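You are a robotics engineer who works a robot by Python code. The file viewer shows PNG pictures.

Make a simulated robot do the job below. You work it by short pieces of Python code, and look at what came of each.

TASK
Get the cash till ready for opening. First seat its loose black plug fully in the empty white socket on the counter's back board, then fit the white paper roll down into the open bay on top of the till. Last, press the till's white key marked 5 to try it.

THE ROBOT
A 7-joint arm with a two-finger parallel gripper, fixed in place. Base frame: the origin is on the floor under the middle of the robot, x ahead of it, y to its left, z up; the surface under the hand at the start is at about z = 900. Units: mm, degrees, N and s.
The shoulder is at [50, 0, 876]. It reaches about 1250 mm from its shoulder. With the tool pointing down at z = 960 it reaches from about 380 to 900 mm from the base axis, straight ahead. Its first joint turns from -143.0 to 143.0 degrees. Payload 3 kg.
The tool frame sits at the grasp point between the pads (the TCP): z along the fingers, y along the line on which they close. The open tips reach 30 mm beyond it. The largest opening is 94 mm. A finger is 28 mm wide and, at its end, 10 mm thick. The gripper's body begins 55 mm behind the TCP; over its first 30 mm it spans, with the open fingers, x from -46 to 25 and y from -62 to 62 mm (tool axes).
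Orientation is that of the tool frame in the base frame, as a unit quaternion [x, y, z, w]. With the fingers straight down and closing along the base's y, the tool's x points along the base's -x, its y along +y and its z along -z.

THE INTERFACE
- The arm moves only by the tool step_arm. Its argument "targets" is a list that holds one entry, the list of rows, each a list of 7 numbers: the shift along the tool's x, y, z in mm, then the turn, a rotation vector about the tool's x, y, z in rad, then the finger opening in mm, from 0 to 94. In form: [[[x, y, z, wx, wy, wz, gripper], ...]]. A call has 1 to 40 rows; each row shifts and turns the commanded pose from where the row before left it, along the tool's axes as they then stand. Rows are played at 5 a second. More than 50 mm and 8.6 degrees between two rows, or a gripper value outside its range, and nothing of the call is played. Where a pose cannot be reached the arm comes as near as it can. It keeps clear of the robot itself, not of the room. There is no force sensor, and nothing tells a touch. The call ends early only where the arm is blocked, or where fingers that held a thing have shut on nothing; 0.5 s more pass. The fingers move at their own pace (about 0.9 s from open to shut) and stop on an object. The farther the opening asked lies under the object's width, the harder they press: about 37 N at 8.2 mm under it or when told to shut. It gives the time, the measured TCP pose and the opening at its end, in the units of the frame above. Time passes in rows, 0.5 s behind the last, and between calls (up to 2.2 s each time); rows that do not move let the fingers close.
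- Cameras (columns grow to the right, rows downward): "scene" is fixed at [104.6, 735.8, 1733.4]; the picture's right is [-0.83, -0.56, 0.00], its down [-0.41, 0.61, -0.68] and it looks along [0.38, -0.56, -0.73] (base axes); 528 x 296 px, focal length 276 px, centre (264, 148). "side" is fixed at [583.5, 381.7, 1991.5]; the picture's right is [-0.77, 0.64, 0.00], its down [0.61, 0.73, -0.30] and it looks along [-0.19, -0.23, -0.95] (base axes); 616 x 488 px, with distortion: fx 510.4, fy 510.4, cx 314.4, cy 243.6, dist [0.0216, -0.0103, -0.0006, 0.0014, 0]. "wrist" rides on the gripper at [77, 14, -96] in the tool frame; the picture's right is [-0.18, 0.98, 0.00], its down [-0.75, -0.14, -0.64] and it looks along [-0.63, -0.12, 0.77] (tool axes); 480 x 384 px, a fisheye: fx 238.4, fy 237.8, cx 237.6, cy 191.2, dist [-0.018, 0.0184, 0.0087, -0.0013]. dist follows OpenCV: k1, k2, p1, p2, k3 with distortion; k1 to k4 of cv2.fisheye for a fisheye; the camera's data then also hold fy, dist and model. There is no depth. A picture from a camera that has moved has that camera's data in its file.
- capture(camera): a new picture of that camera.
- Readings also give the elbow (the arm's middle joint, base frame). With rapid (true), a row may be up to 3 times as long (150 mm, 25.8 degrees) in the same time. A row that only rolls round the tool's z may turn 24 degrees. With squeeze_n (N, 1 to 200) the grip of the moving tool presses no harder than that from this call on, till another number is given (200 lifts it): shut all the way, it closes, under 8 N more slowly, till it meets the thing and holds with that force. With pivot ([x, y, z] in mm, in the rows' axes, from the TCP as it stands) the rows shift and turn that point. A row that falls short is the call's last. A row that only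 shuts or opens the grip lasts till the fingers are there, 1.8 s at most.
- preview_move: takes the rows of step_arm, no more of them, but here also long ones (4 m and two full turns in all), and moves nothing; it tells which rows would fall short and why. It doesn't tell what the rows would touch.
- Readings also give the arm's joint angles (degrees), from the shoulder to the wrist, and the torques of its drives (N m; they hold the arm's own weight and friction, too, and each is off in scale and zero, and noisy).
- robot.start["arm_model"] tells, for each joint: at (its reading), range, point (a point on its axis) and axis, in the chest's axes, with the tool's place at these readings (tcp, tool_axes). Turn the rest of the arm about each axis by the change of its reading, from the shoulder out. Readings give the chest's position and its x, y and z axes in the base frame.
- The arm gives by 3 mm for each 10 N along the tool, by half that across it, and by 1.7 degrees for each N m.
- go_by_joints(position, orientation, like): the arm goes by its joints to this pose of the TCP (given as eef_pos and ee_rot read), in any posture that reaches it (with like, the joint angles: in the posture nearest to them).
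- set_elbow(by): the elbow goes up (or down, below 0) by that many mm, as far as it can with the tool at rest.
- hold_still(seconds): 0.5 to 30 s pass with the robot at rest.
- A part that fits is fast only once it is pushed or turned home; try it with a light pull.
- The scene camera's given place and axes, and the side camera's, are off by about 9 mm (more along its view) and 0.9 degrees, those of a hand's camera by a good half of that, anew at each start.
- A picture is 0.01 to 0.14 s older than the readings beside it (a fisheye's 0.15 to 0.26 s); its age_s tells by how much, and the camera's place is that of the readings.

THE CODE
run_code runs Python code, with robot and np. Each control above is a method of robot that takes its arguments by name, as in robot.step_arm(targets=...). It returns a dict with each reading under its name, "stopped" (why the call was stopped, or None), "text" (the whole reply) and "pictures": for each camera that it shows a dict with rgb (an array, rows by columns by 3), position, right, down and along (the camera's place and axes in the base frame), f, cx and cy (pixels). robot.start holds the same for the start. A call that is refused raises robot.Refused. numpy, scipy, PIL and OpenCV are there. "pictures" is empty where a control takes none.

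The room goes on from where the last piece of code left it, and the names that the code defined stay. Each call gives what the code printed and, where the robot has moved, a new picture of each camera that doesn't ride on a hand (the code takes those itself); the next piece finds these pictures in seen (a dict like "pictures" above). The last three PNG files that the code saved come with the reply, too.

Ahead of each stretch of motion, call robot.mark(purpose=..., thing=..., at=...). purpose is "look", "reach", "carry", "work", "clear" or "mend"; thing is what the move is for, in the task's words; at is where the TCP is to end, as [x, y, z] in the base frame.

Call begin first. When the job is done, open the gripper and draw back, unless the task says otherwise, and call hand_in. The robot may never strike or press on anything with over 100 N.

Request:
begin()

```text
The code runs in /workdir/runs/start0.
time: 0.0
eef_pos: [541.3, -95.4, 1267.7]
ee_rot: [0.0, 1.0, -0.001, 0.0]
opening: 94.2
joint angles: [9.5, 3.7, 0.9, 17.0, -1.8, 33.7, -10.2]
joint torques: [-0.62, -17.0, -0.4, -4.92, 0.02, 0.02, -0.01]
elbow: [277.2, -50.0, 1534.1]
chest position: [0.5, 0.8, 960.9]
chest axes: [[1.0, -0.0002, -0.0001], [0.0002, 1.0, 0.0], [0.0001, 0.0, 1.0]]
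at 0 s; pictures: scene, side
```

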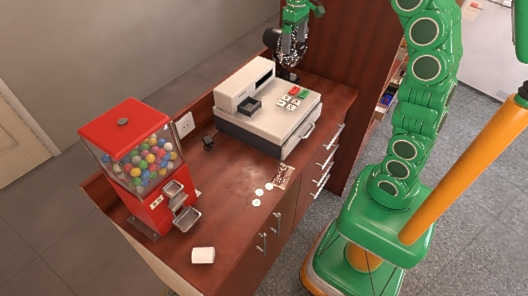

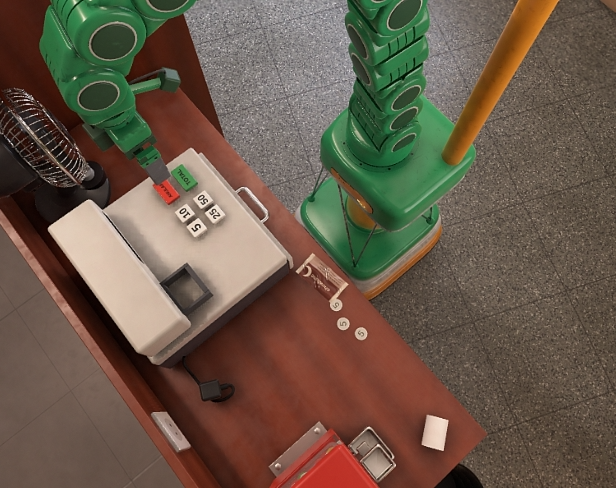

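```python
import cv2, json
from PIL import Image
print(robot.start.keys())
print(robot.start['arm_model'])
print(robot.start['text'])
for k,v in robot.start['pictures'].items():
    print(k,{a:b for a,b in v.items() if a!='rgb'})
def sv(rgb,name,box=None,s=3):
    im=Image.fromarray(rgb)
    if box: im=im.crop(box)
    im=im.resize((int(im.width*s),int(im.height*s)),Image.BICUBIC); im.save(name)
P0=robot.start['pictures']
w=robot.capture(camera='wrist')
print(w['text'])
W0=w['pictures']['wrist']
print({a:b for a,b in W0.items() if a!='rgb'})
sv(P0['scene']['rgb'],'a.png',s=3); sv(P0['side']['rgb'],'b.png',s=2.5); sv(W0['rgb'],'c.png',s=2.5)
```

```text
dict_keys(['stopped', 'text', 'time', 'eef_pos', 'ee_rot', 'opening', 'joint angles', 'joint torques', 'elbow', 'chest position', 'chest axes', 'pictures', 'arm_model'])
{'at': [9.52, 3.68, 0.92, 16.97, -1.84, 33.69, -10.2], 'range': [[-141.0, 141.0], [-24.0, 37.0], [-36.0, 36.0], [-17.0, 37.0], [-164.0, 164.0], [-39.0, 39.0], [-172.0, 172.0]], 'point': [[50.0, 0.0, -84.8], [65.5, -2.6, 163.0], [96.2, -9.1, 323.6], [276.3, -48.4, 572.4], [355.4, -62.6, 588.1], [541.1, -96.1, 501.8], [541.1, -96.1, 441.8]], 'axis': [[0.0001, 0.0, -1.0], [0.4959, 2.9587, 0.0001], [1.9359, -0.3245, -0.3834], [0.6851, 3.9389, 0.1257], [0.9658, -0.1741, 0.1919], [0.5323, 2.9524, -0.0003], [-0.0001, -0.0001, -1.0]], 'slides': [False, False, False, False, False, False, False], 'tcp': [541.1, -96.1, 306.8], 'tool_axes': [[-1.0, 0.0003, 0.0001], [0.0003, 1.0, -0.0001], [-0.0001, -0.0001, -1.0]]}
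time: 0.0
eef_pos: [541.3, -95.4, 1267.7]
ee_rot: [0.0, 1.0, -0.001, 0.0]
opening: 94.2
joint angles: [9.5, 3.7, 0.9, 17.0, -1.8, 33.7, -10.2]
joint torques: [-0.62, -17.0, -0.4, -4.92, 0.02, 0.02, -0.01]
elbow: [277.2, -50.0, 1534.1]
chest position: [0.5, 0.8, 960.9]
chest axes: [[1.0, -0.0002, -0.0001], [0.0002, 1.0, 0.0], [0.0001, 0.0, 1.0]]
scene {'position': array([ 104.6,  735.8, 1733.4]), 'right': array([-0.83  , -0.5577,  0.    ]), 'down': array([-0.4095,  0.6094, -0.679 ]), 'along': array([ 0.3787, -0.5636, -0.7341]), 'f': 275.9, 'cx': 264.0, 'cy': 148.0, 'age_s': 0.017}
wrist {'position': array([ 464.6,  -81. , 1363.5]), 'right': array([1.850e-01, 9.827e-01, 8.000e-04]), 'down': array([ 0.7534, -0.1423,  0.6419]), 'along': array([ 0.6309, -0.1182, -0.7668]), 'f': 238.4, 'cx': 237.6, 'cy': 191.2, 'fy': 237.8, 'dist': array([-0.018 ,  0.0184,  0.0087, -0.0013]), 'model': 'fisheye', 'age_s': 0.241}
side {'position': array([ 583.5,  381.7, 1991.5]), 'right': array([-0.7656,  0.6433,  0.    ]), 'down': array([ 0.6136,  0.7304, -0.3   ]), 'along': array([-0.193 , -0.2297, -0.9539]), 'f': 510.4, 'cx': 314.4, 'cy': 243.6, 'fy': 510.4, 'dist': array([ 0.0216, -0.0103, -0.0006,  0.0014,  0.    ]), 'model': 'radial', 'age_s': 0.042}
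taken
{'position': array([ 464.6,  -81. , 1363.5]), 'right': array([1.850e-01, 9.827e-01, 8.000e-04]), 'down': array([ 0.7534, -0.1423,  0.6419]), 'along': array([ 0.6309, -0.1182, -0.7668]), 'f': 238.4, 'cx': 237.6, 'cy': 191.2, 'fy': 237.8, 'dist': array([-0.018 ,  0.0184,  0.0087, -0.0013]), 'model': 'fisheye', 'age_s': 0.241}
at 0 s; pictures: a.png, b.png, c.png
```

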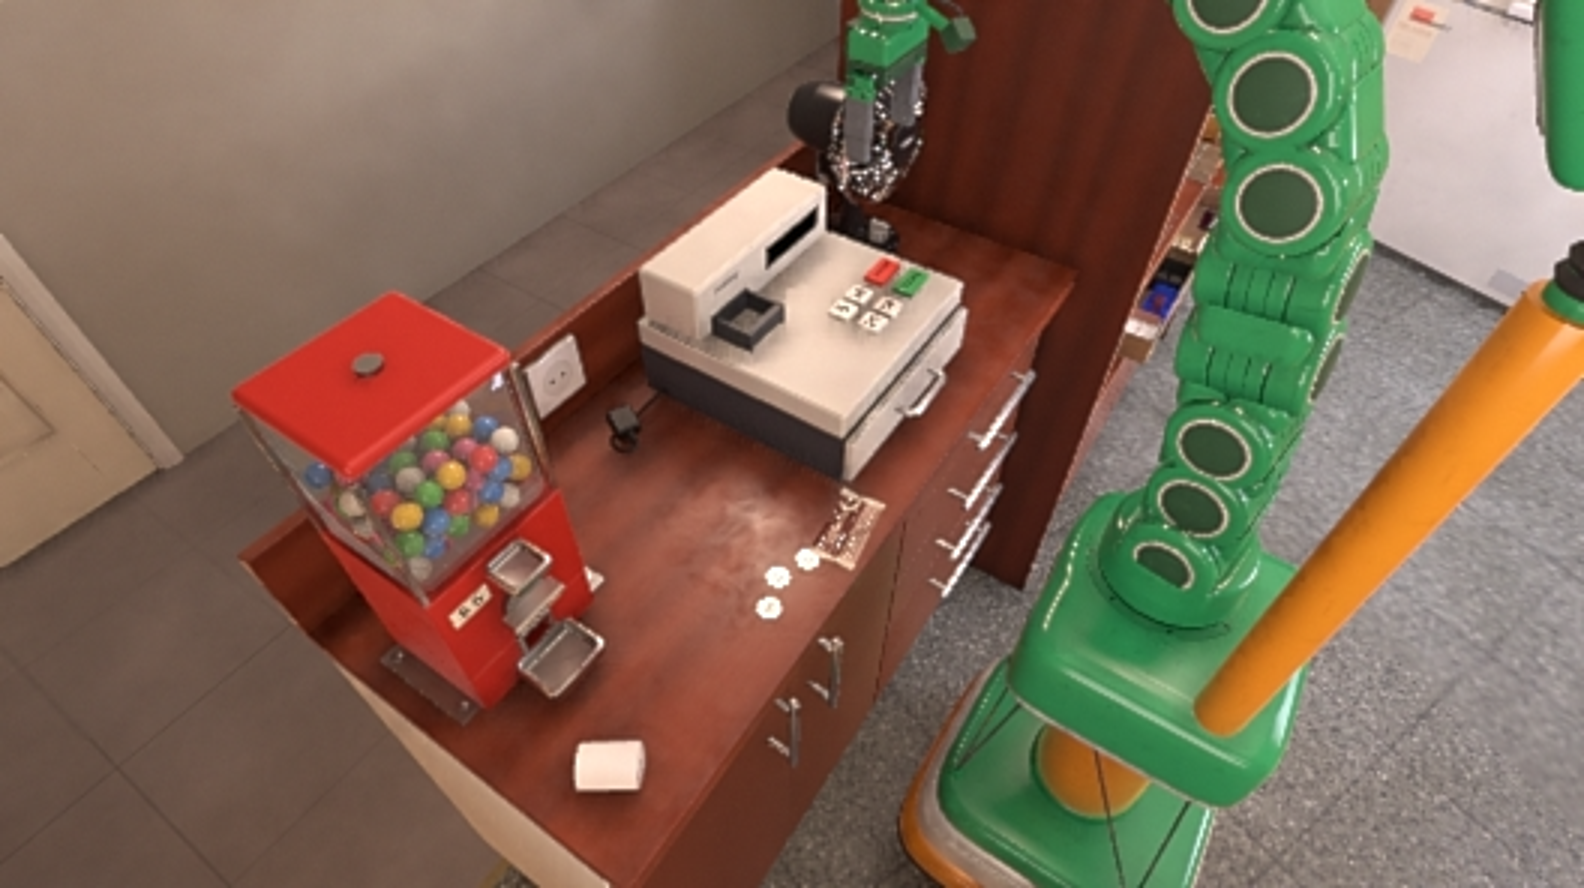

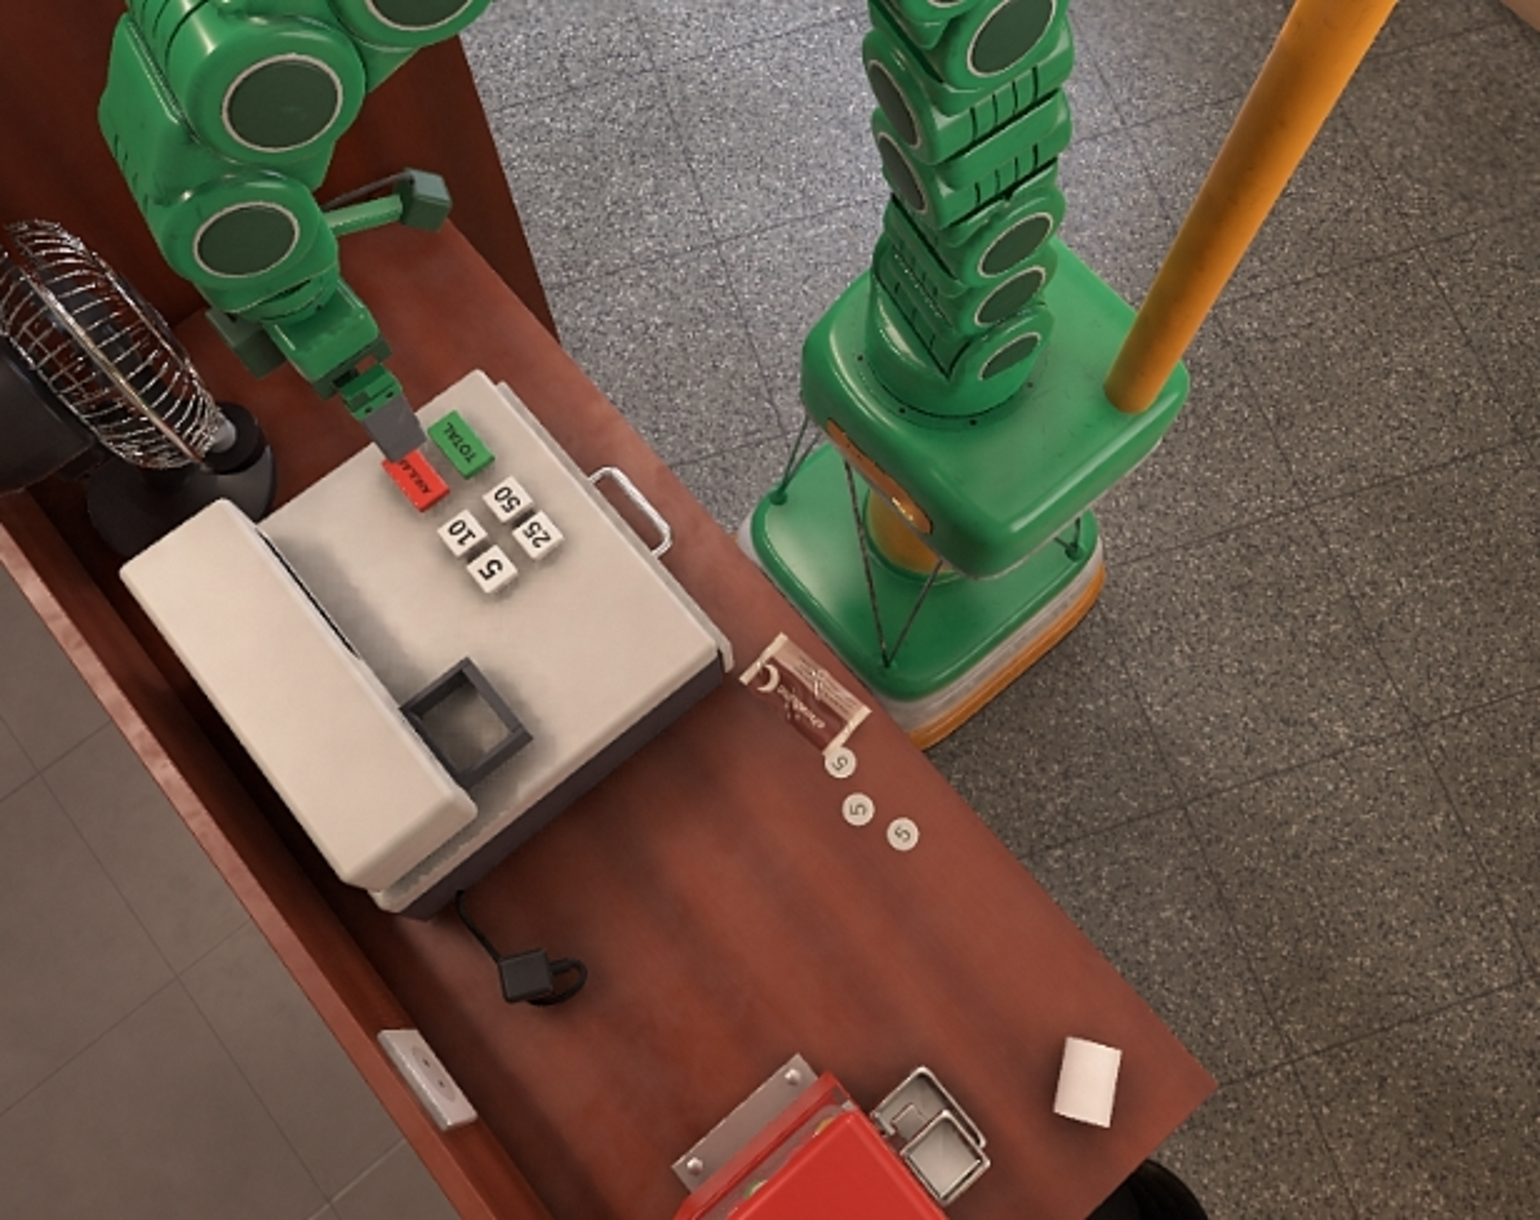

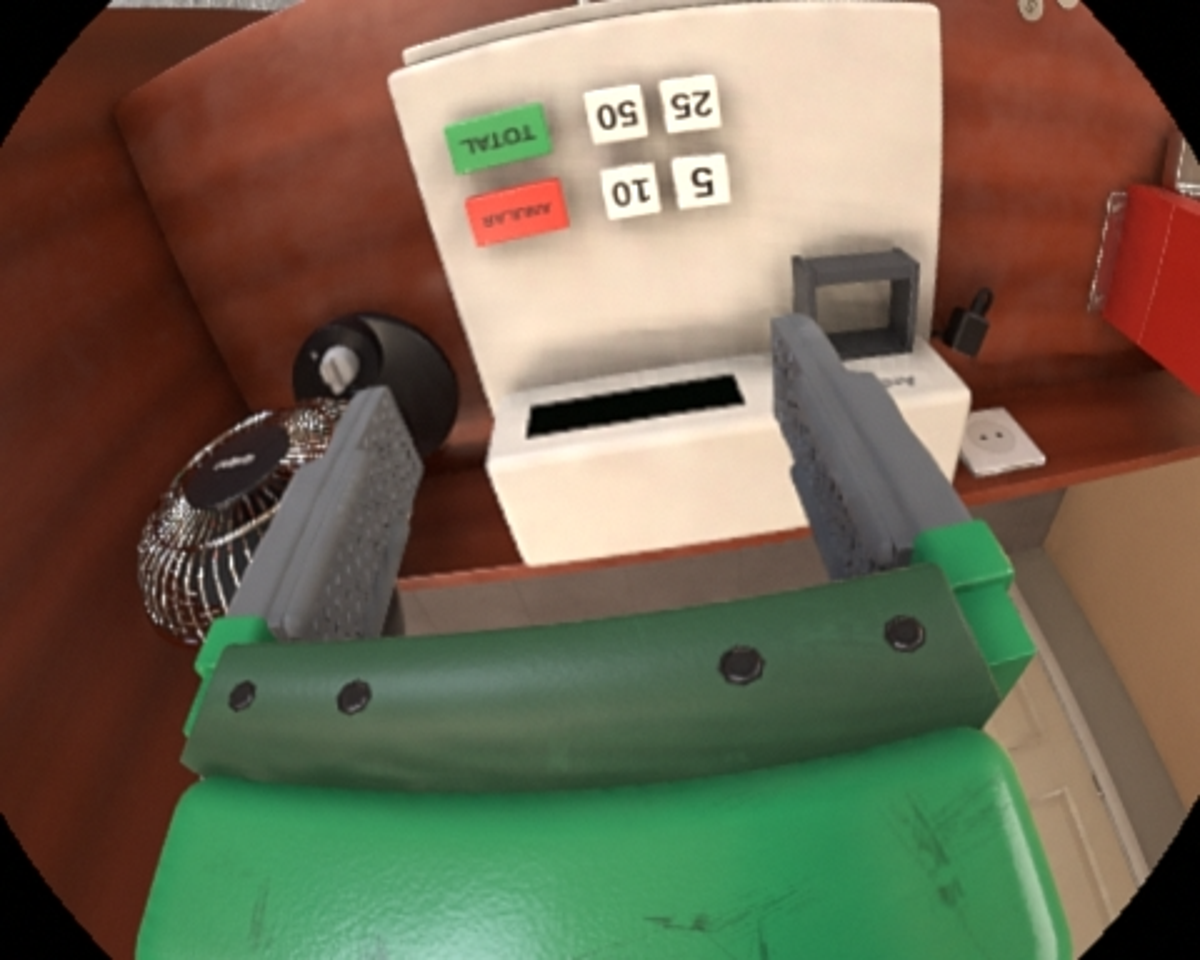

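```python
from scipy.spatial.transform import Rotation as Rot
from scipy.optimize import least_squares
def Kof(c): return np.array([[c['f'],0,c['cx']],[0,c.get('fy',c['f']),c['cy']],[0,0,1.]])
def Rof(c):
    M=np.array([c['right'],c['down'],c['along']],float)
    U,S,Vt=np.linalg.svd(M); return U@Vt
def ray(c,uv):
    p=np.array(uv,float).reshape(-1,1,2)
    if c.get('model')=='fisheye':
        q=(p.reshape(-1,2)-[c['cx'],c['cy']])/[c['f'],c['fy']]
        td=np.linalg.norm(q,axis=1); th=td.copy(); k=c['dist']
        for i in range(20): th=td/(1+k[0]*th**2+k[1]*th**4+k[2]*th**6+k[3]*th**8)
        d=np.c_[q/np.maximum(td,1e-9)[:,None]*np.sin(th)[:,None],np.cos(th)]
    else:
        n=cv2.undistortPoints(p,Kof(c),np.array(c.get('dist',np.zeros(5)),float)).reshape(-1,2)
        d=np.c_[n,np.ones(len(n))]
    d=d@Rof(c); d/=np.linalg.norm(d,axis=1)[:,None]
    return d[0] if np.ndim(uv)==1 else d
def proj(c,X):
    X=np.array(X,float); Xc=(X.reshape(-1,3)-c['position'])@Rof(c).T
    if c.get('model')=='fisheye':
        r=np.linalg.norm(Xc[:,:2],axis=1); th=np.arctan2(r,Xc[:,2]); k=c['dist']
        td=th*(1+k[0]*th**2+k[1]*th**4+k[2]*th**6+k[3]*th**8)
        o=Xc[:,:2]/np.maximum(r,1e-9)[:,None]*td[:,None]*[c['f'],c['fy']]+[c['cx'],c['cy']]
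    else:
        o=cv2.projectPoints(Xc.reshape(-1,1,3),np.zeros(3),np.zeros(3),Kof(c),np.array(c.get('dist',np.zeros(5)),float))[0].reshape(-1,2)
    return o[0] if X.ndim==1 else o
def onz(c,uv,z):
    d=ray(c,uv); return c['position']+d*((z-c['position'][2])/d[...,2])[...,None]
def onx(c,uv,x):
    d=ray(c,uv); return c['position']+d*((x-c['position'][0])/d[...,0])[...,None]
def tri(*obs):
    A=np.zeros((3,3));b=np.zeros(3)
    for c,uv in obs:
        d=ray(c,uv); M=np.eye(3)-np.outer(d,d); A+=M; b+=M@c['position']
    X=np.linalg.solve(A,b)
    return X.round(1),[ (proj(c,X)-uv).round(1) for c,uv in obs]
def zoom(c,box,s,name=None,gamma=1.0,grid=10):
    rgb=c['rgb'] if isinstance(c,dict) else c
    x0,y0,x1,y1=box
    a=rgb[y0:y1,x0:x1].astype(float)/255
    a=(a**gamma*255).astype(np.uint8)
    a=cv2.resize(a,None,fx=s,fy=s,interpolation=cv2.INTER_CUBIC)
    a=np.ascontiguousarray(a)
    if grid:
        for x in range((x0//grid+1)*grid,x1,grid):
            X=int((x-x0+.5)*s); cv2.line(a,(X,0),(X,8),(0,255,255),1); cv2.putText(a,str(x),(X-12,20),0,0.4,(0,255,255),1)
            for y in range((y0//grid+1)*grid,y1,grid):
                cv2.circle(a,(X,int((y-y0+.5)*s)),1,(0,255,255),-1)
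        for y in range((y0//grid+1)*grid,y1,grid):
            Y=int((y-y0+.5)*s); cv2.line(a,(0,Y),(8,Y),(0,255,255),1); cv2.putText(a,str(y),(10,Y+4),0,0.4,(0,255,255),1)
    if name: Image.fromarray(a).save(name)
    return a
SC=P0['scene'];SD=P0['side']
zoom(SD,(140,340,260,460),9,'a.png',0.6)
zoom(SC,(165,85,275,165),11,'b.png',0.6)
zoom(W0,(310,85,430,205),9,'c.png',0.6)
```

```text
at 0 s; pictures: a.png, b.png, c.png
```

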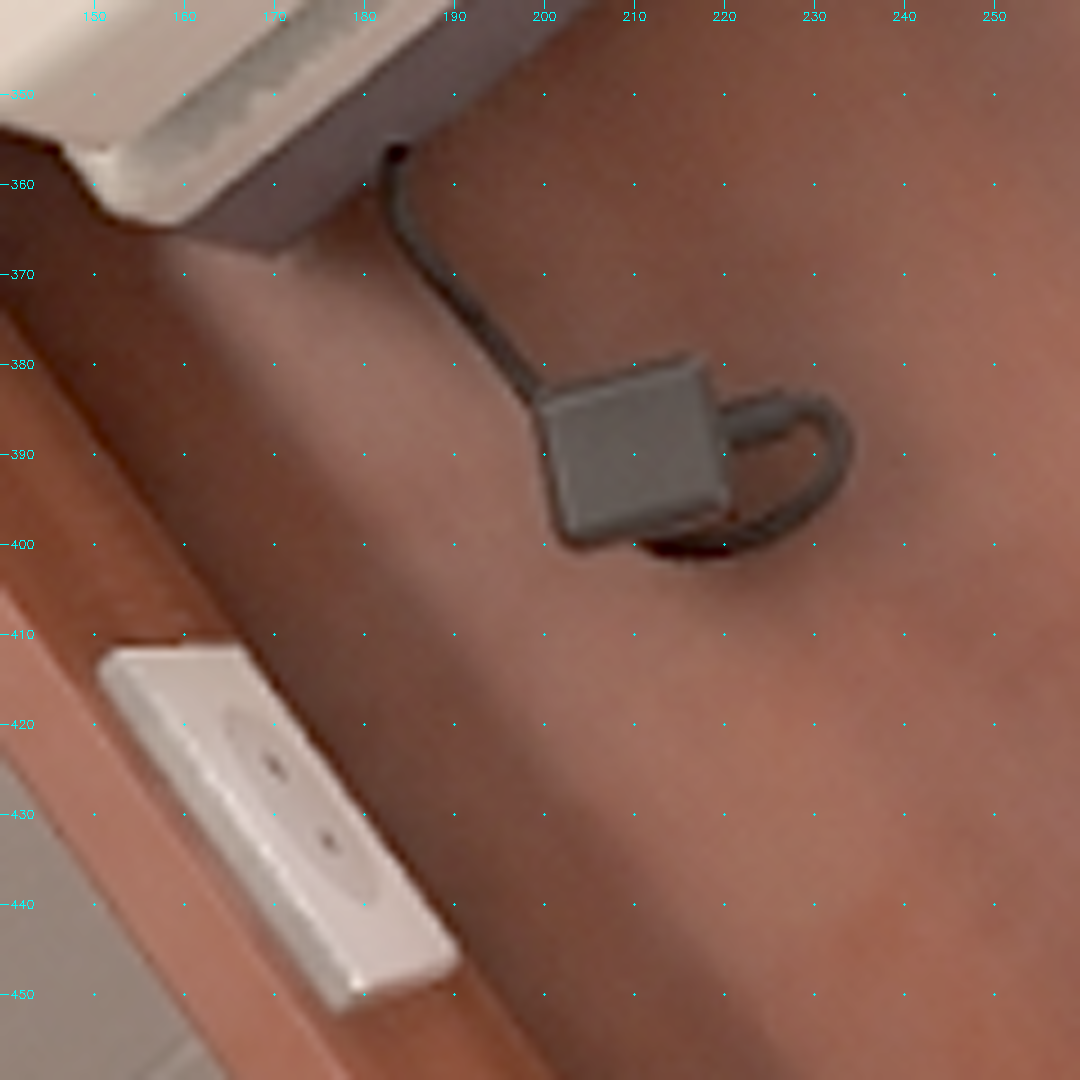

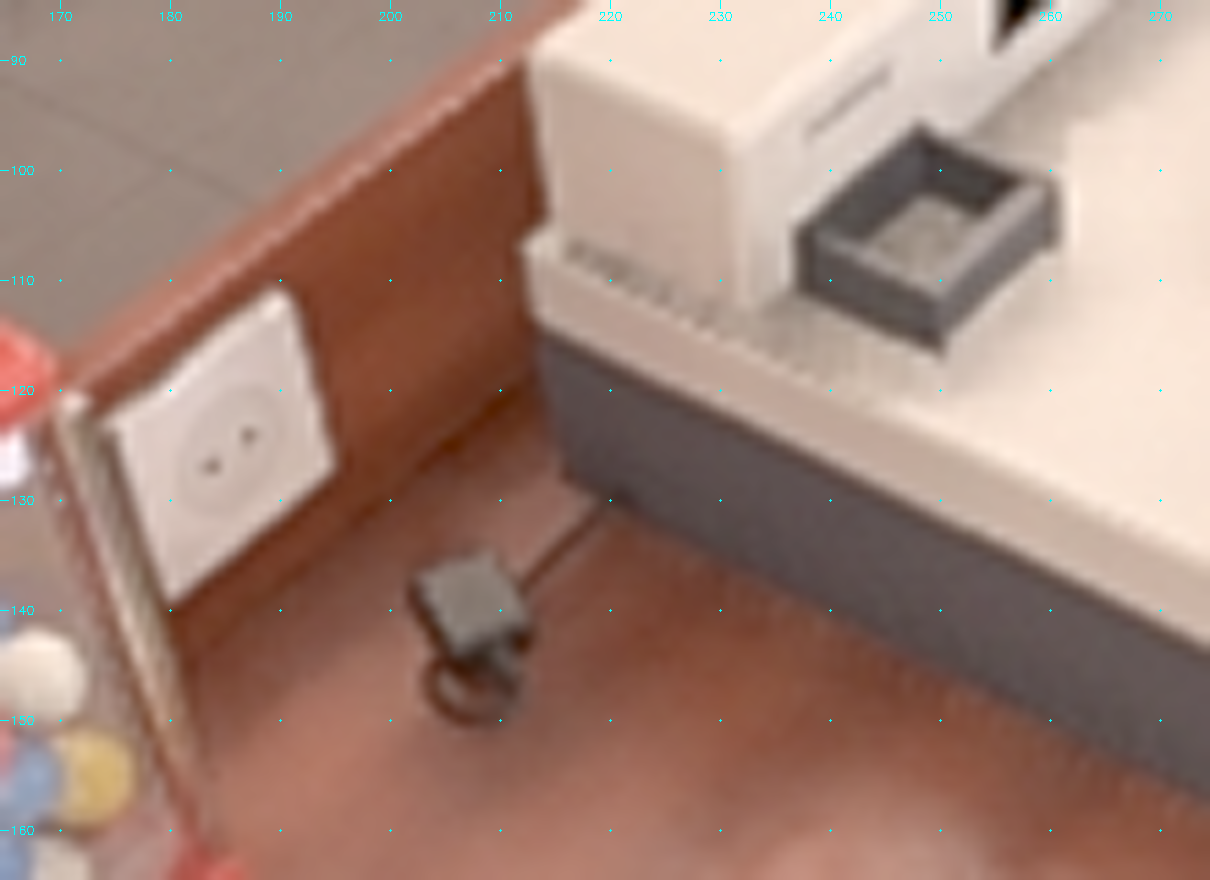

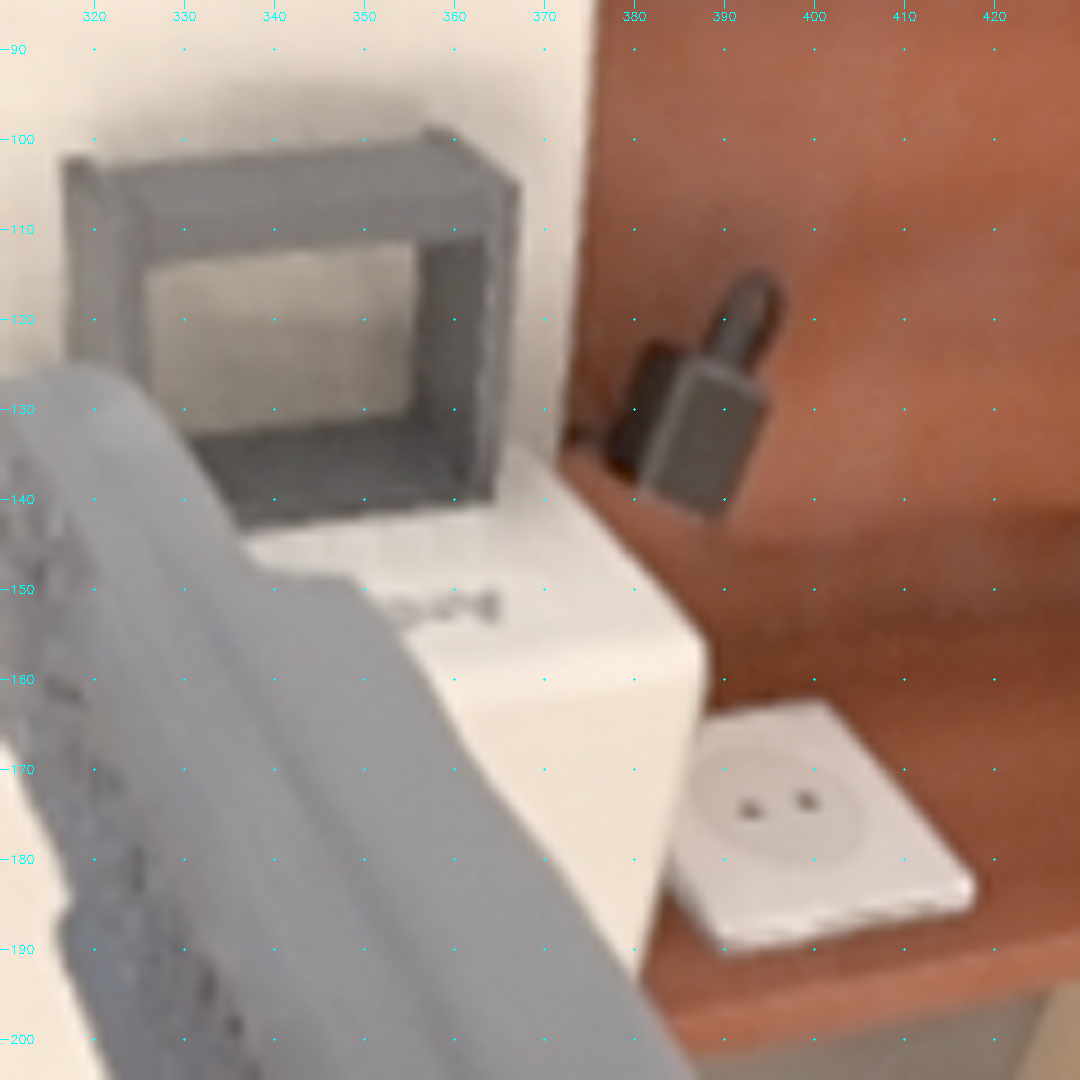

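```python
print('hole R',tri((SD,(170,424.6)),(SC,(187.2,124.1)),(W0,(393,174.6))))
print('hole L',tri((SD,(176,433)),(SC,(183.7,127)),(W0,(399.2,173.6))))
for n,a,b,c in [('fr',(199.5,384),(208.7,134.8),(380.7,138.3)),('fl',(202.5,400),(202,137.5),(389,142.2)),('br',(217,379.5),(212.5,141),(386,124)),('bl',(220.5,395.5),(206,144.3),(394.7,128.3))]:
    print(n,tri((SD,a),(SC,b),(W0,c)))
zoom(SD,(140,150,310,330),6,'a.png',1)
zoom(SC,(225,65,335,165),10,'b.png',1)
zoom(W0,(140,0,440,150),4,'c.png',1)
```

```text
hole R (array([811.4, 230.4, 979.9]), [array([-1. , -2.9]), array([0.8, 2.5]), array([1.3, 4.2])])
hole L (array([811.6, 249.7, 979.1]), [array([-1. , -2.8]), array([0.8, 2.5]), array([1.3, 4.1])])
fr (array([731.3, 200.4, 941.3]), [array([-0.8, -2.8]), array([0.8, 2.1]), array([1.5, 4.1])])
fl (array([744.7, 227.3, 939.9]), [array([-1.1, -3.3]), array([0.5, 2.3]), array([1.6, 3.9])])
br (array([699.9, 214.3, 934.8]), [array([-0.8, -3.1]), array([0.8, 2.2]), array([1.7, 4.4])])
bl (array([712.6, 242.1, 932.7]), [array([-0.8, -3.7]), array([0.3, 2.2]), array([1.5, 3.8])])
at 0 s; pictures: a.png, b.png, c.png
```

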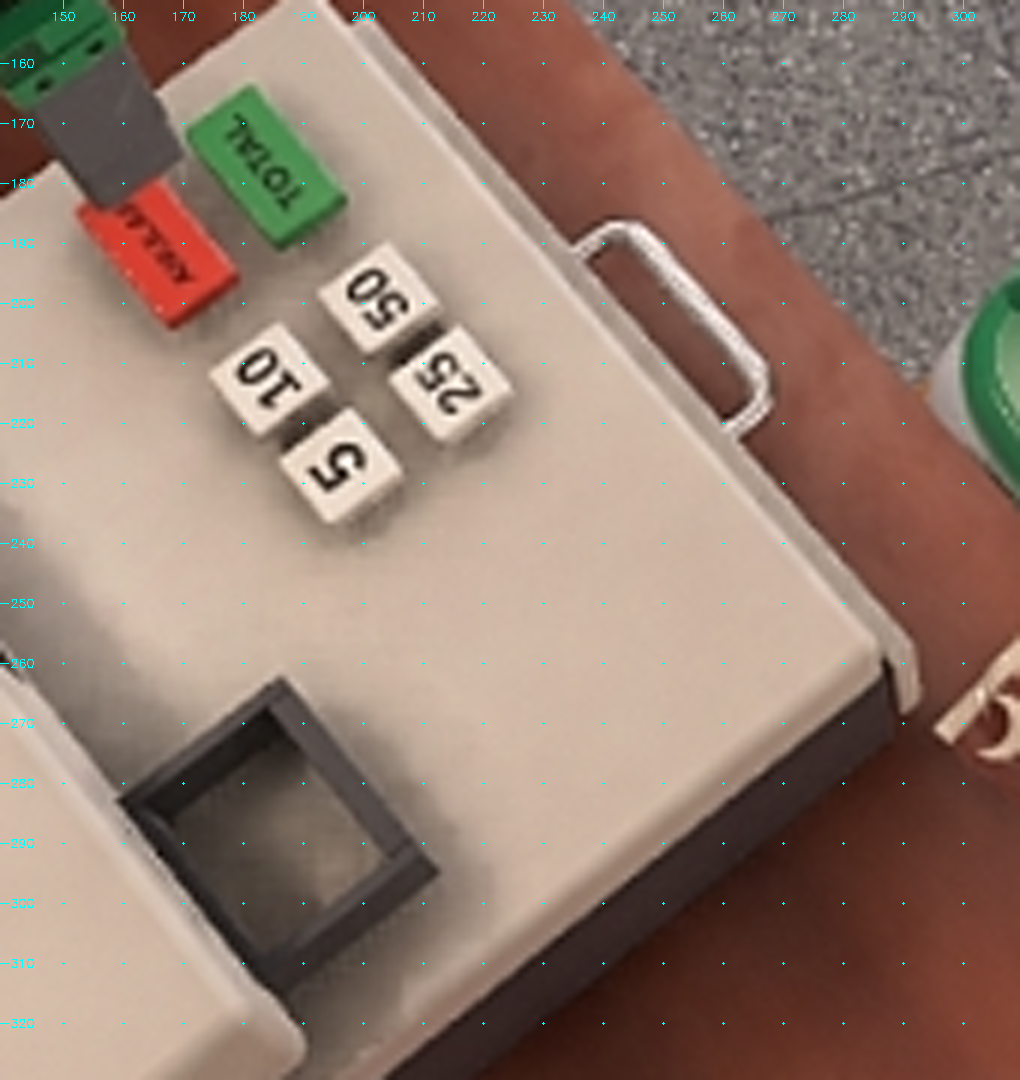

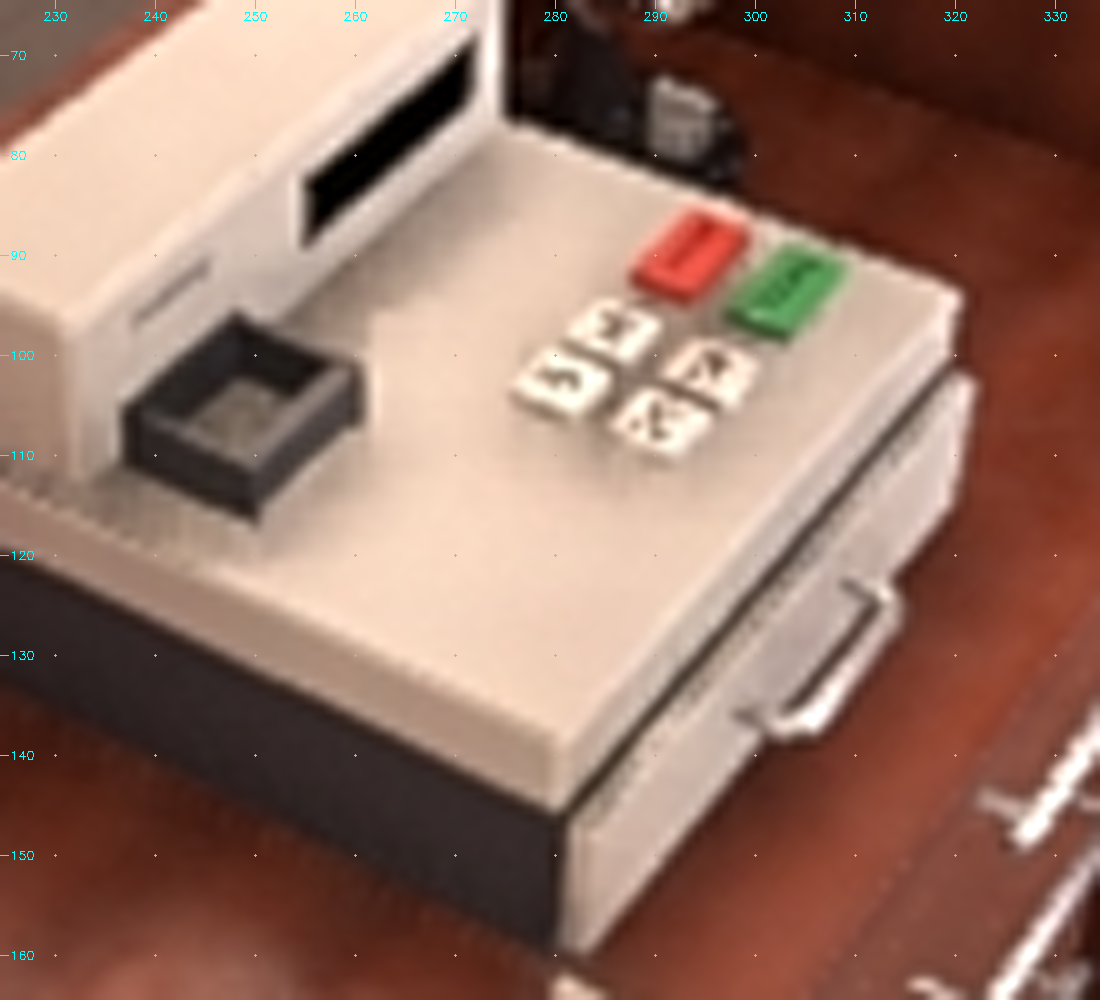

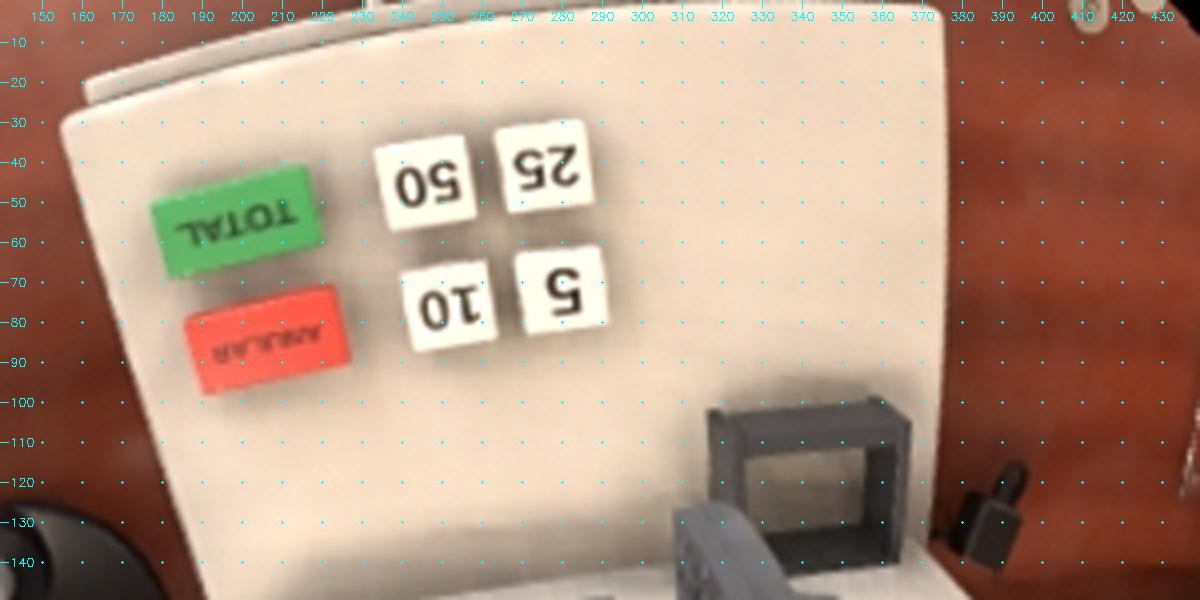

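```python
zoom(SD,(280,240,500,488),4,'a.png',1)
zoom(SC,(170,150,310,290),7,'b.png',1)
a=zoom(SD,(90,90,190,200),6,None,1); b=zoom(SC,(260,0,340,66),10,None,1)
Image.fromarray(np.hstack([a,b])).save('c.png')
```

```text
at 0 s; pictures: a.png, b.png, c.png
```

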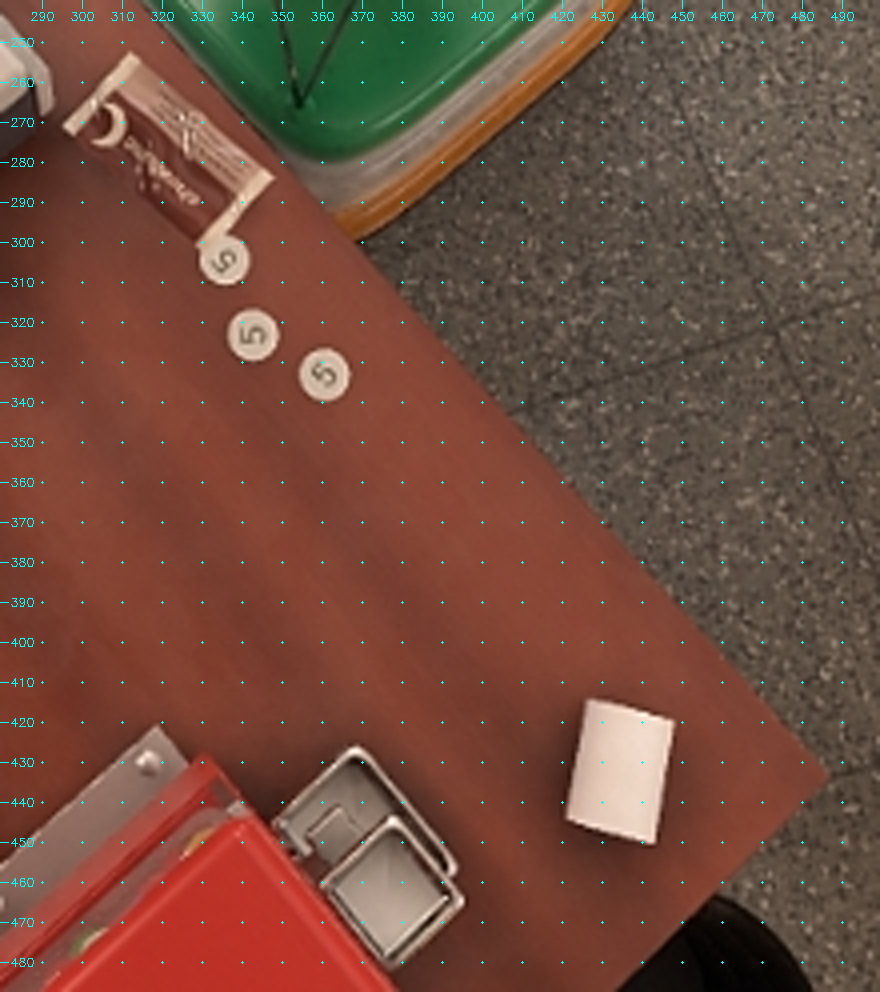

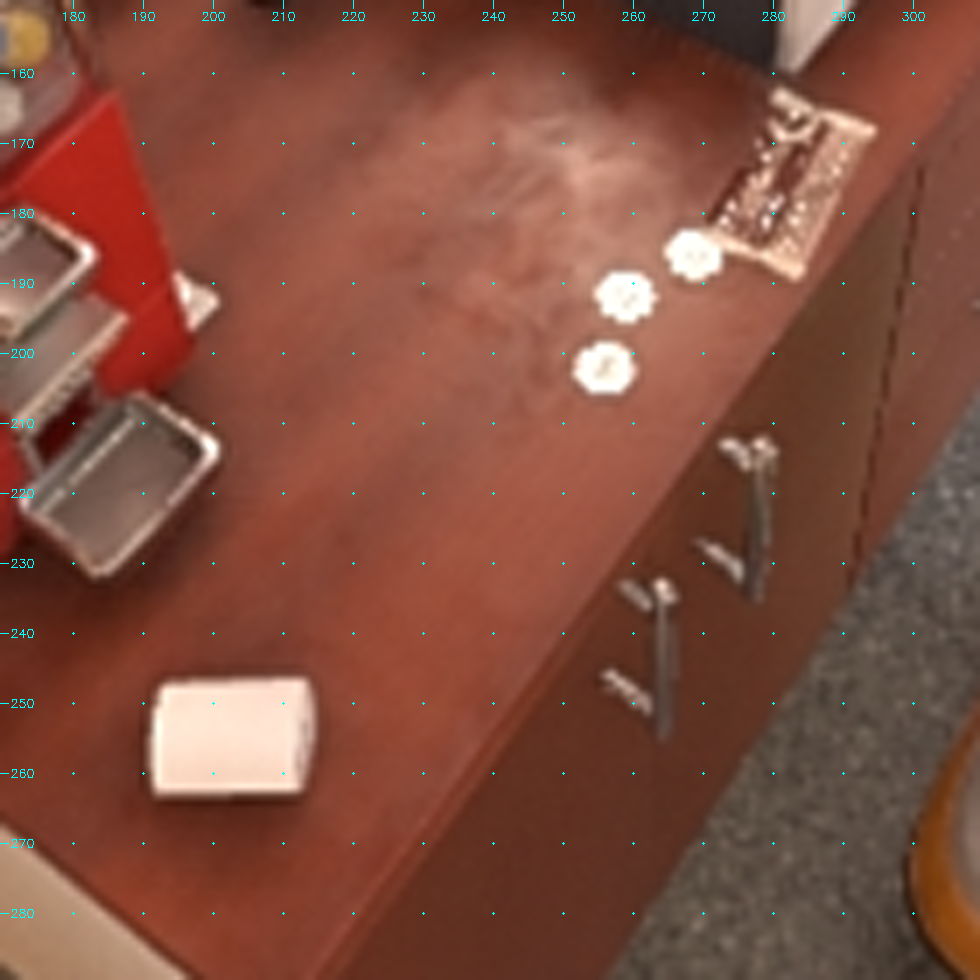

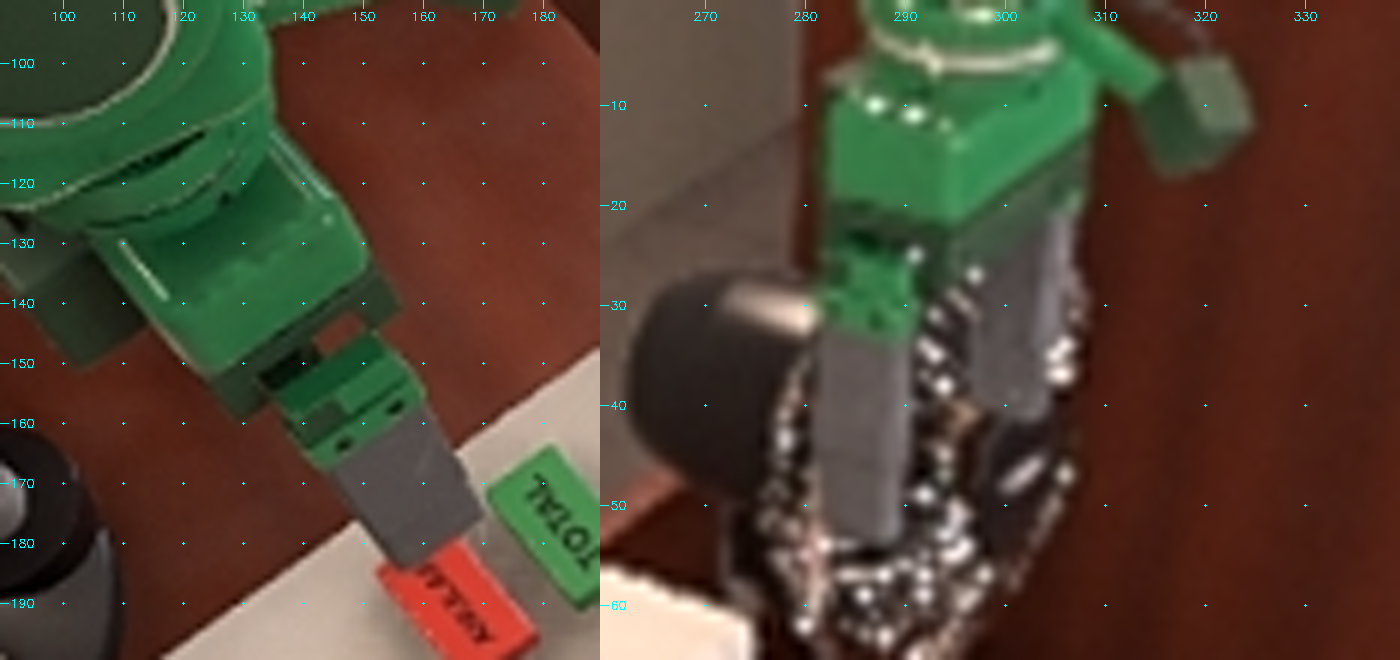

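```python
def pose(r): return np.array(r['eef_pos'],float),Rot.from_quat(r['ee_rot']).as_matrix()
p0,R0=pose(robot.start)
for s in (-1,1):
    for x in (-14,-10,10,14):
        for y in (47,57):
            X=p0+R0@np.array([x,s*y,30]); print((x,s*y),proj(W0,X).round(1),proj(SD,X).round(1),proj(SC,X).round(1))
zoom(W0,(80,140,190,270),8,'a.png',0.8)
zoom(W0,(295,115,405,245),8,'b.png',0.8)
```

```text
(-14, -47) [174.4 186. ] [123.3 138.1] [295.   45.3]
(-14, -57) [161.6 188.1] [119.9 134. ] [296.3  44.2]
(-10, -47) [172.5 181.5] [125.4 136.7] [296.   45.6]
(-10, -57) [159.6 183.8] [122.  132.6] [297.3  44.5]
(10, -47) [162.2 157.3] [135.5 129.8] [300.7  47. ]
(10, -57) [148.7 160.2] [132.1 125.7] [302.  46.]
(14, -47) [160.  152.1] [137.5 128.5] [301.6  47.3]
(14, -57) [146.4 155.2] [134.1 124.4] [302.9  46.2]
(-14, 47) [312.  165.1] [156.1 178.2] [281.9  56. ]
(-14, 57) [326.3 163.2] [159.7 182.6] [280.4  57.2]
(-10, 47) [312. 160.] [158.1 176.7] [282.9  56.3]
(-10, 57) [326.5 158.1] [161.7 181.1] [281.4  57.5]
(10, 47) [311.5 132.5] [168.3 169.5] [287.7  57.9]
(10, 57) [327.1 130.7] [171.9 173.8] [286.3  59.1]
(14, 47) [311.3 126.6] [170.4 168. ] [288.7  58.2]
(14, 57) [327.1 124.8] [173.9 172.4] [287.3  59.5]
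at 0 s; pictures: a.png, b.png
```

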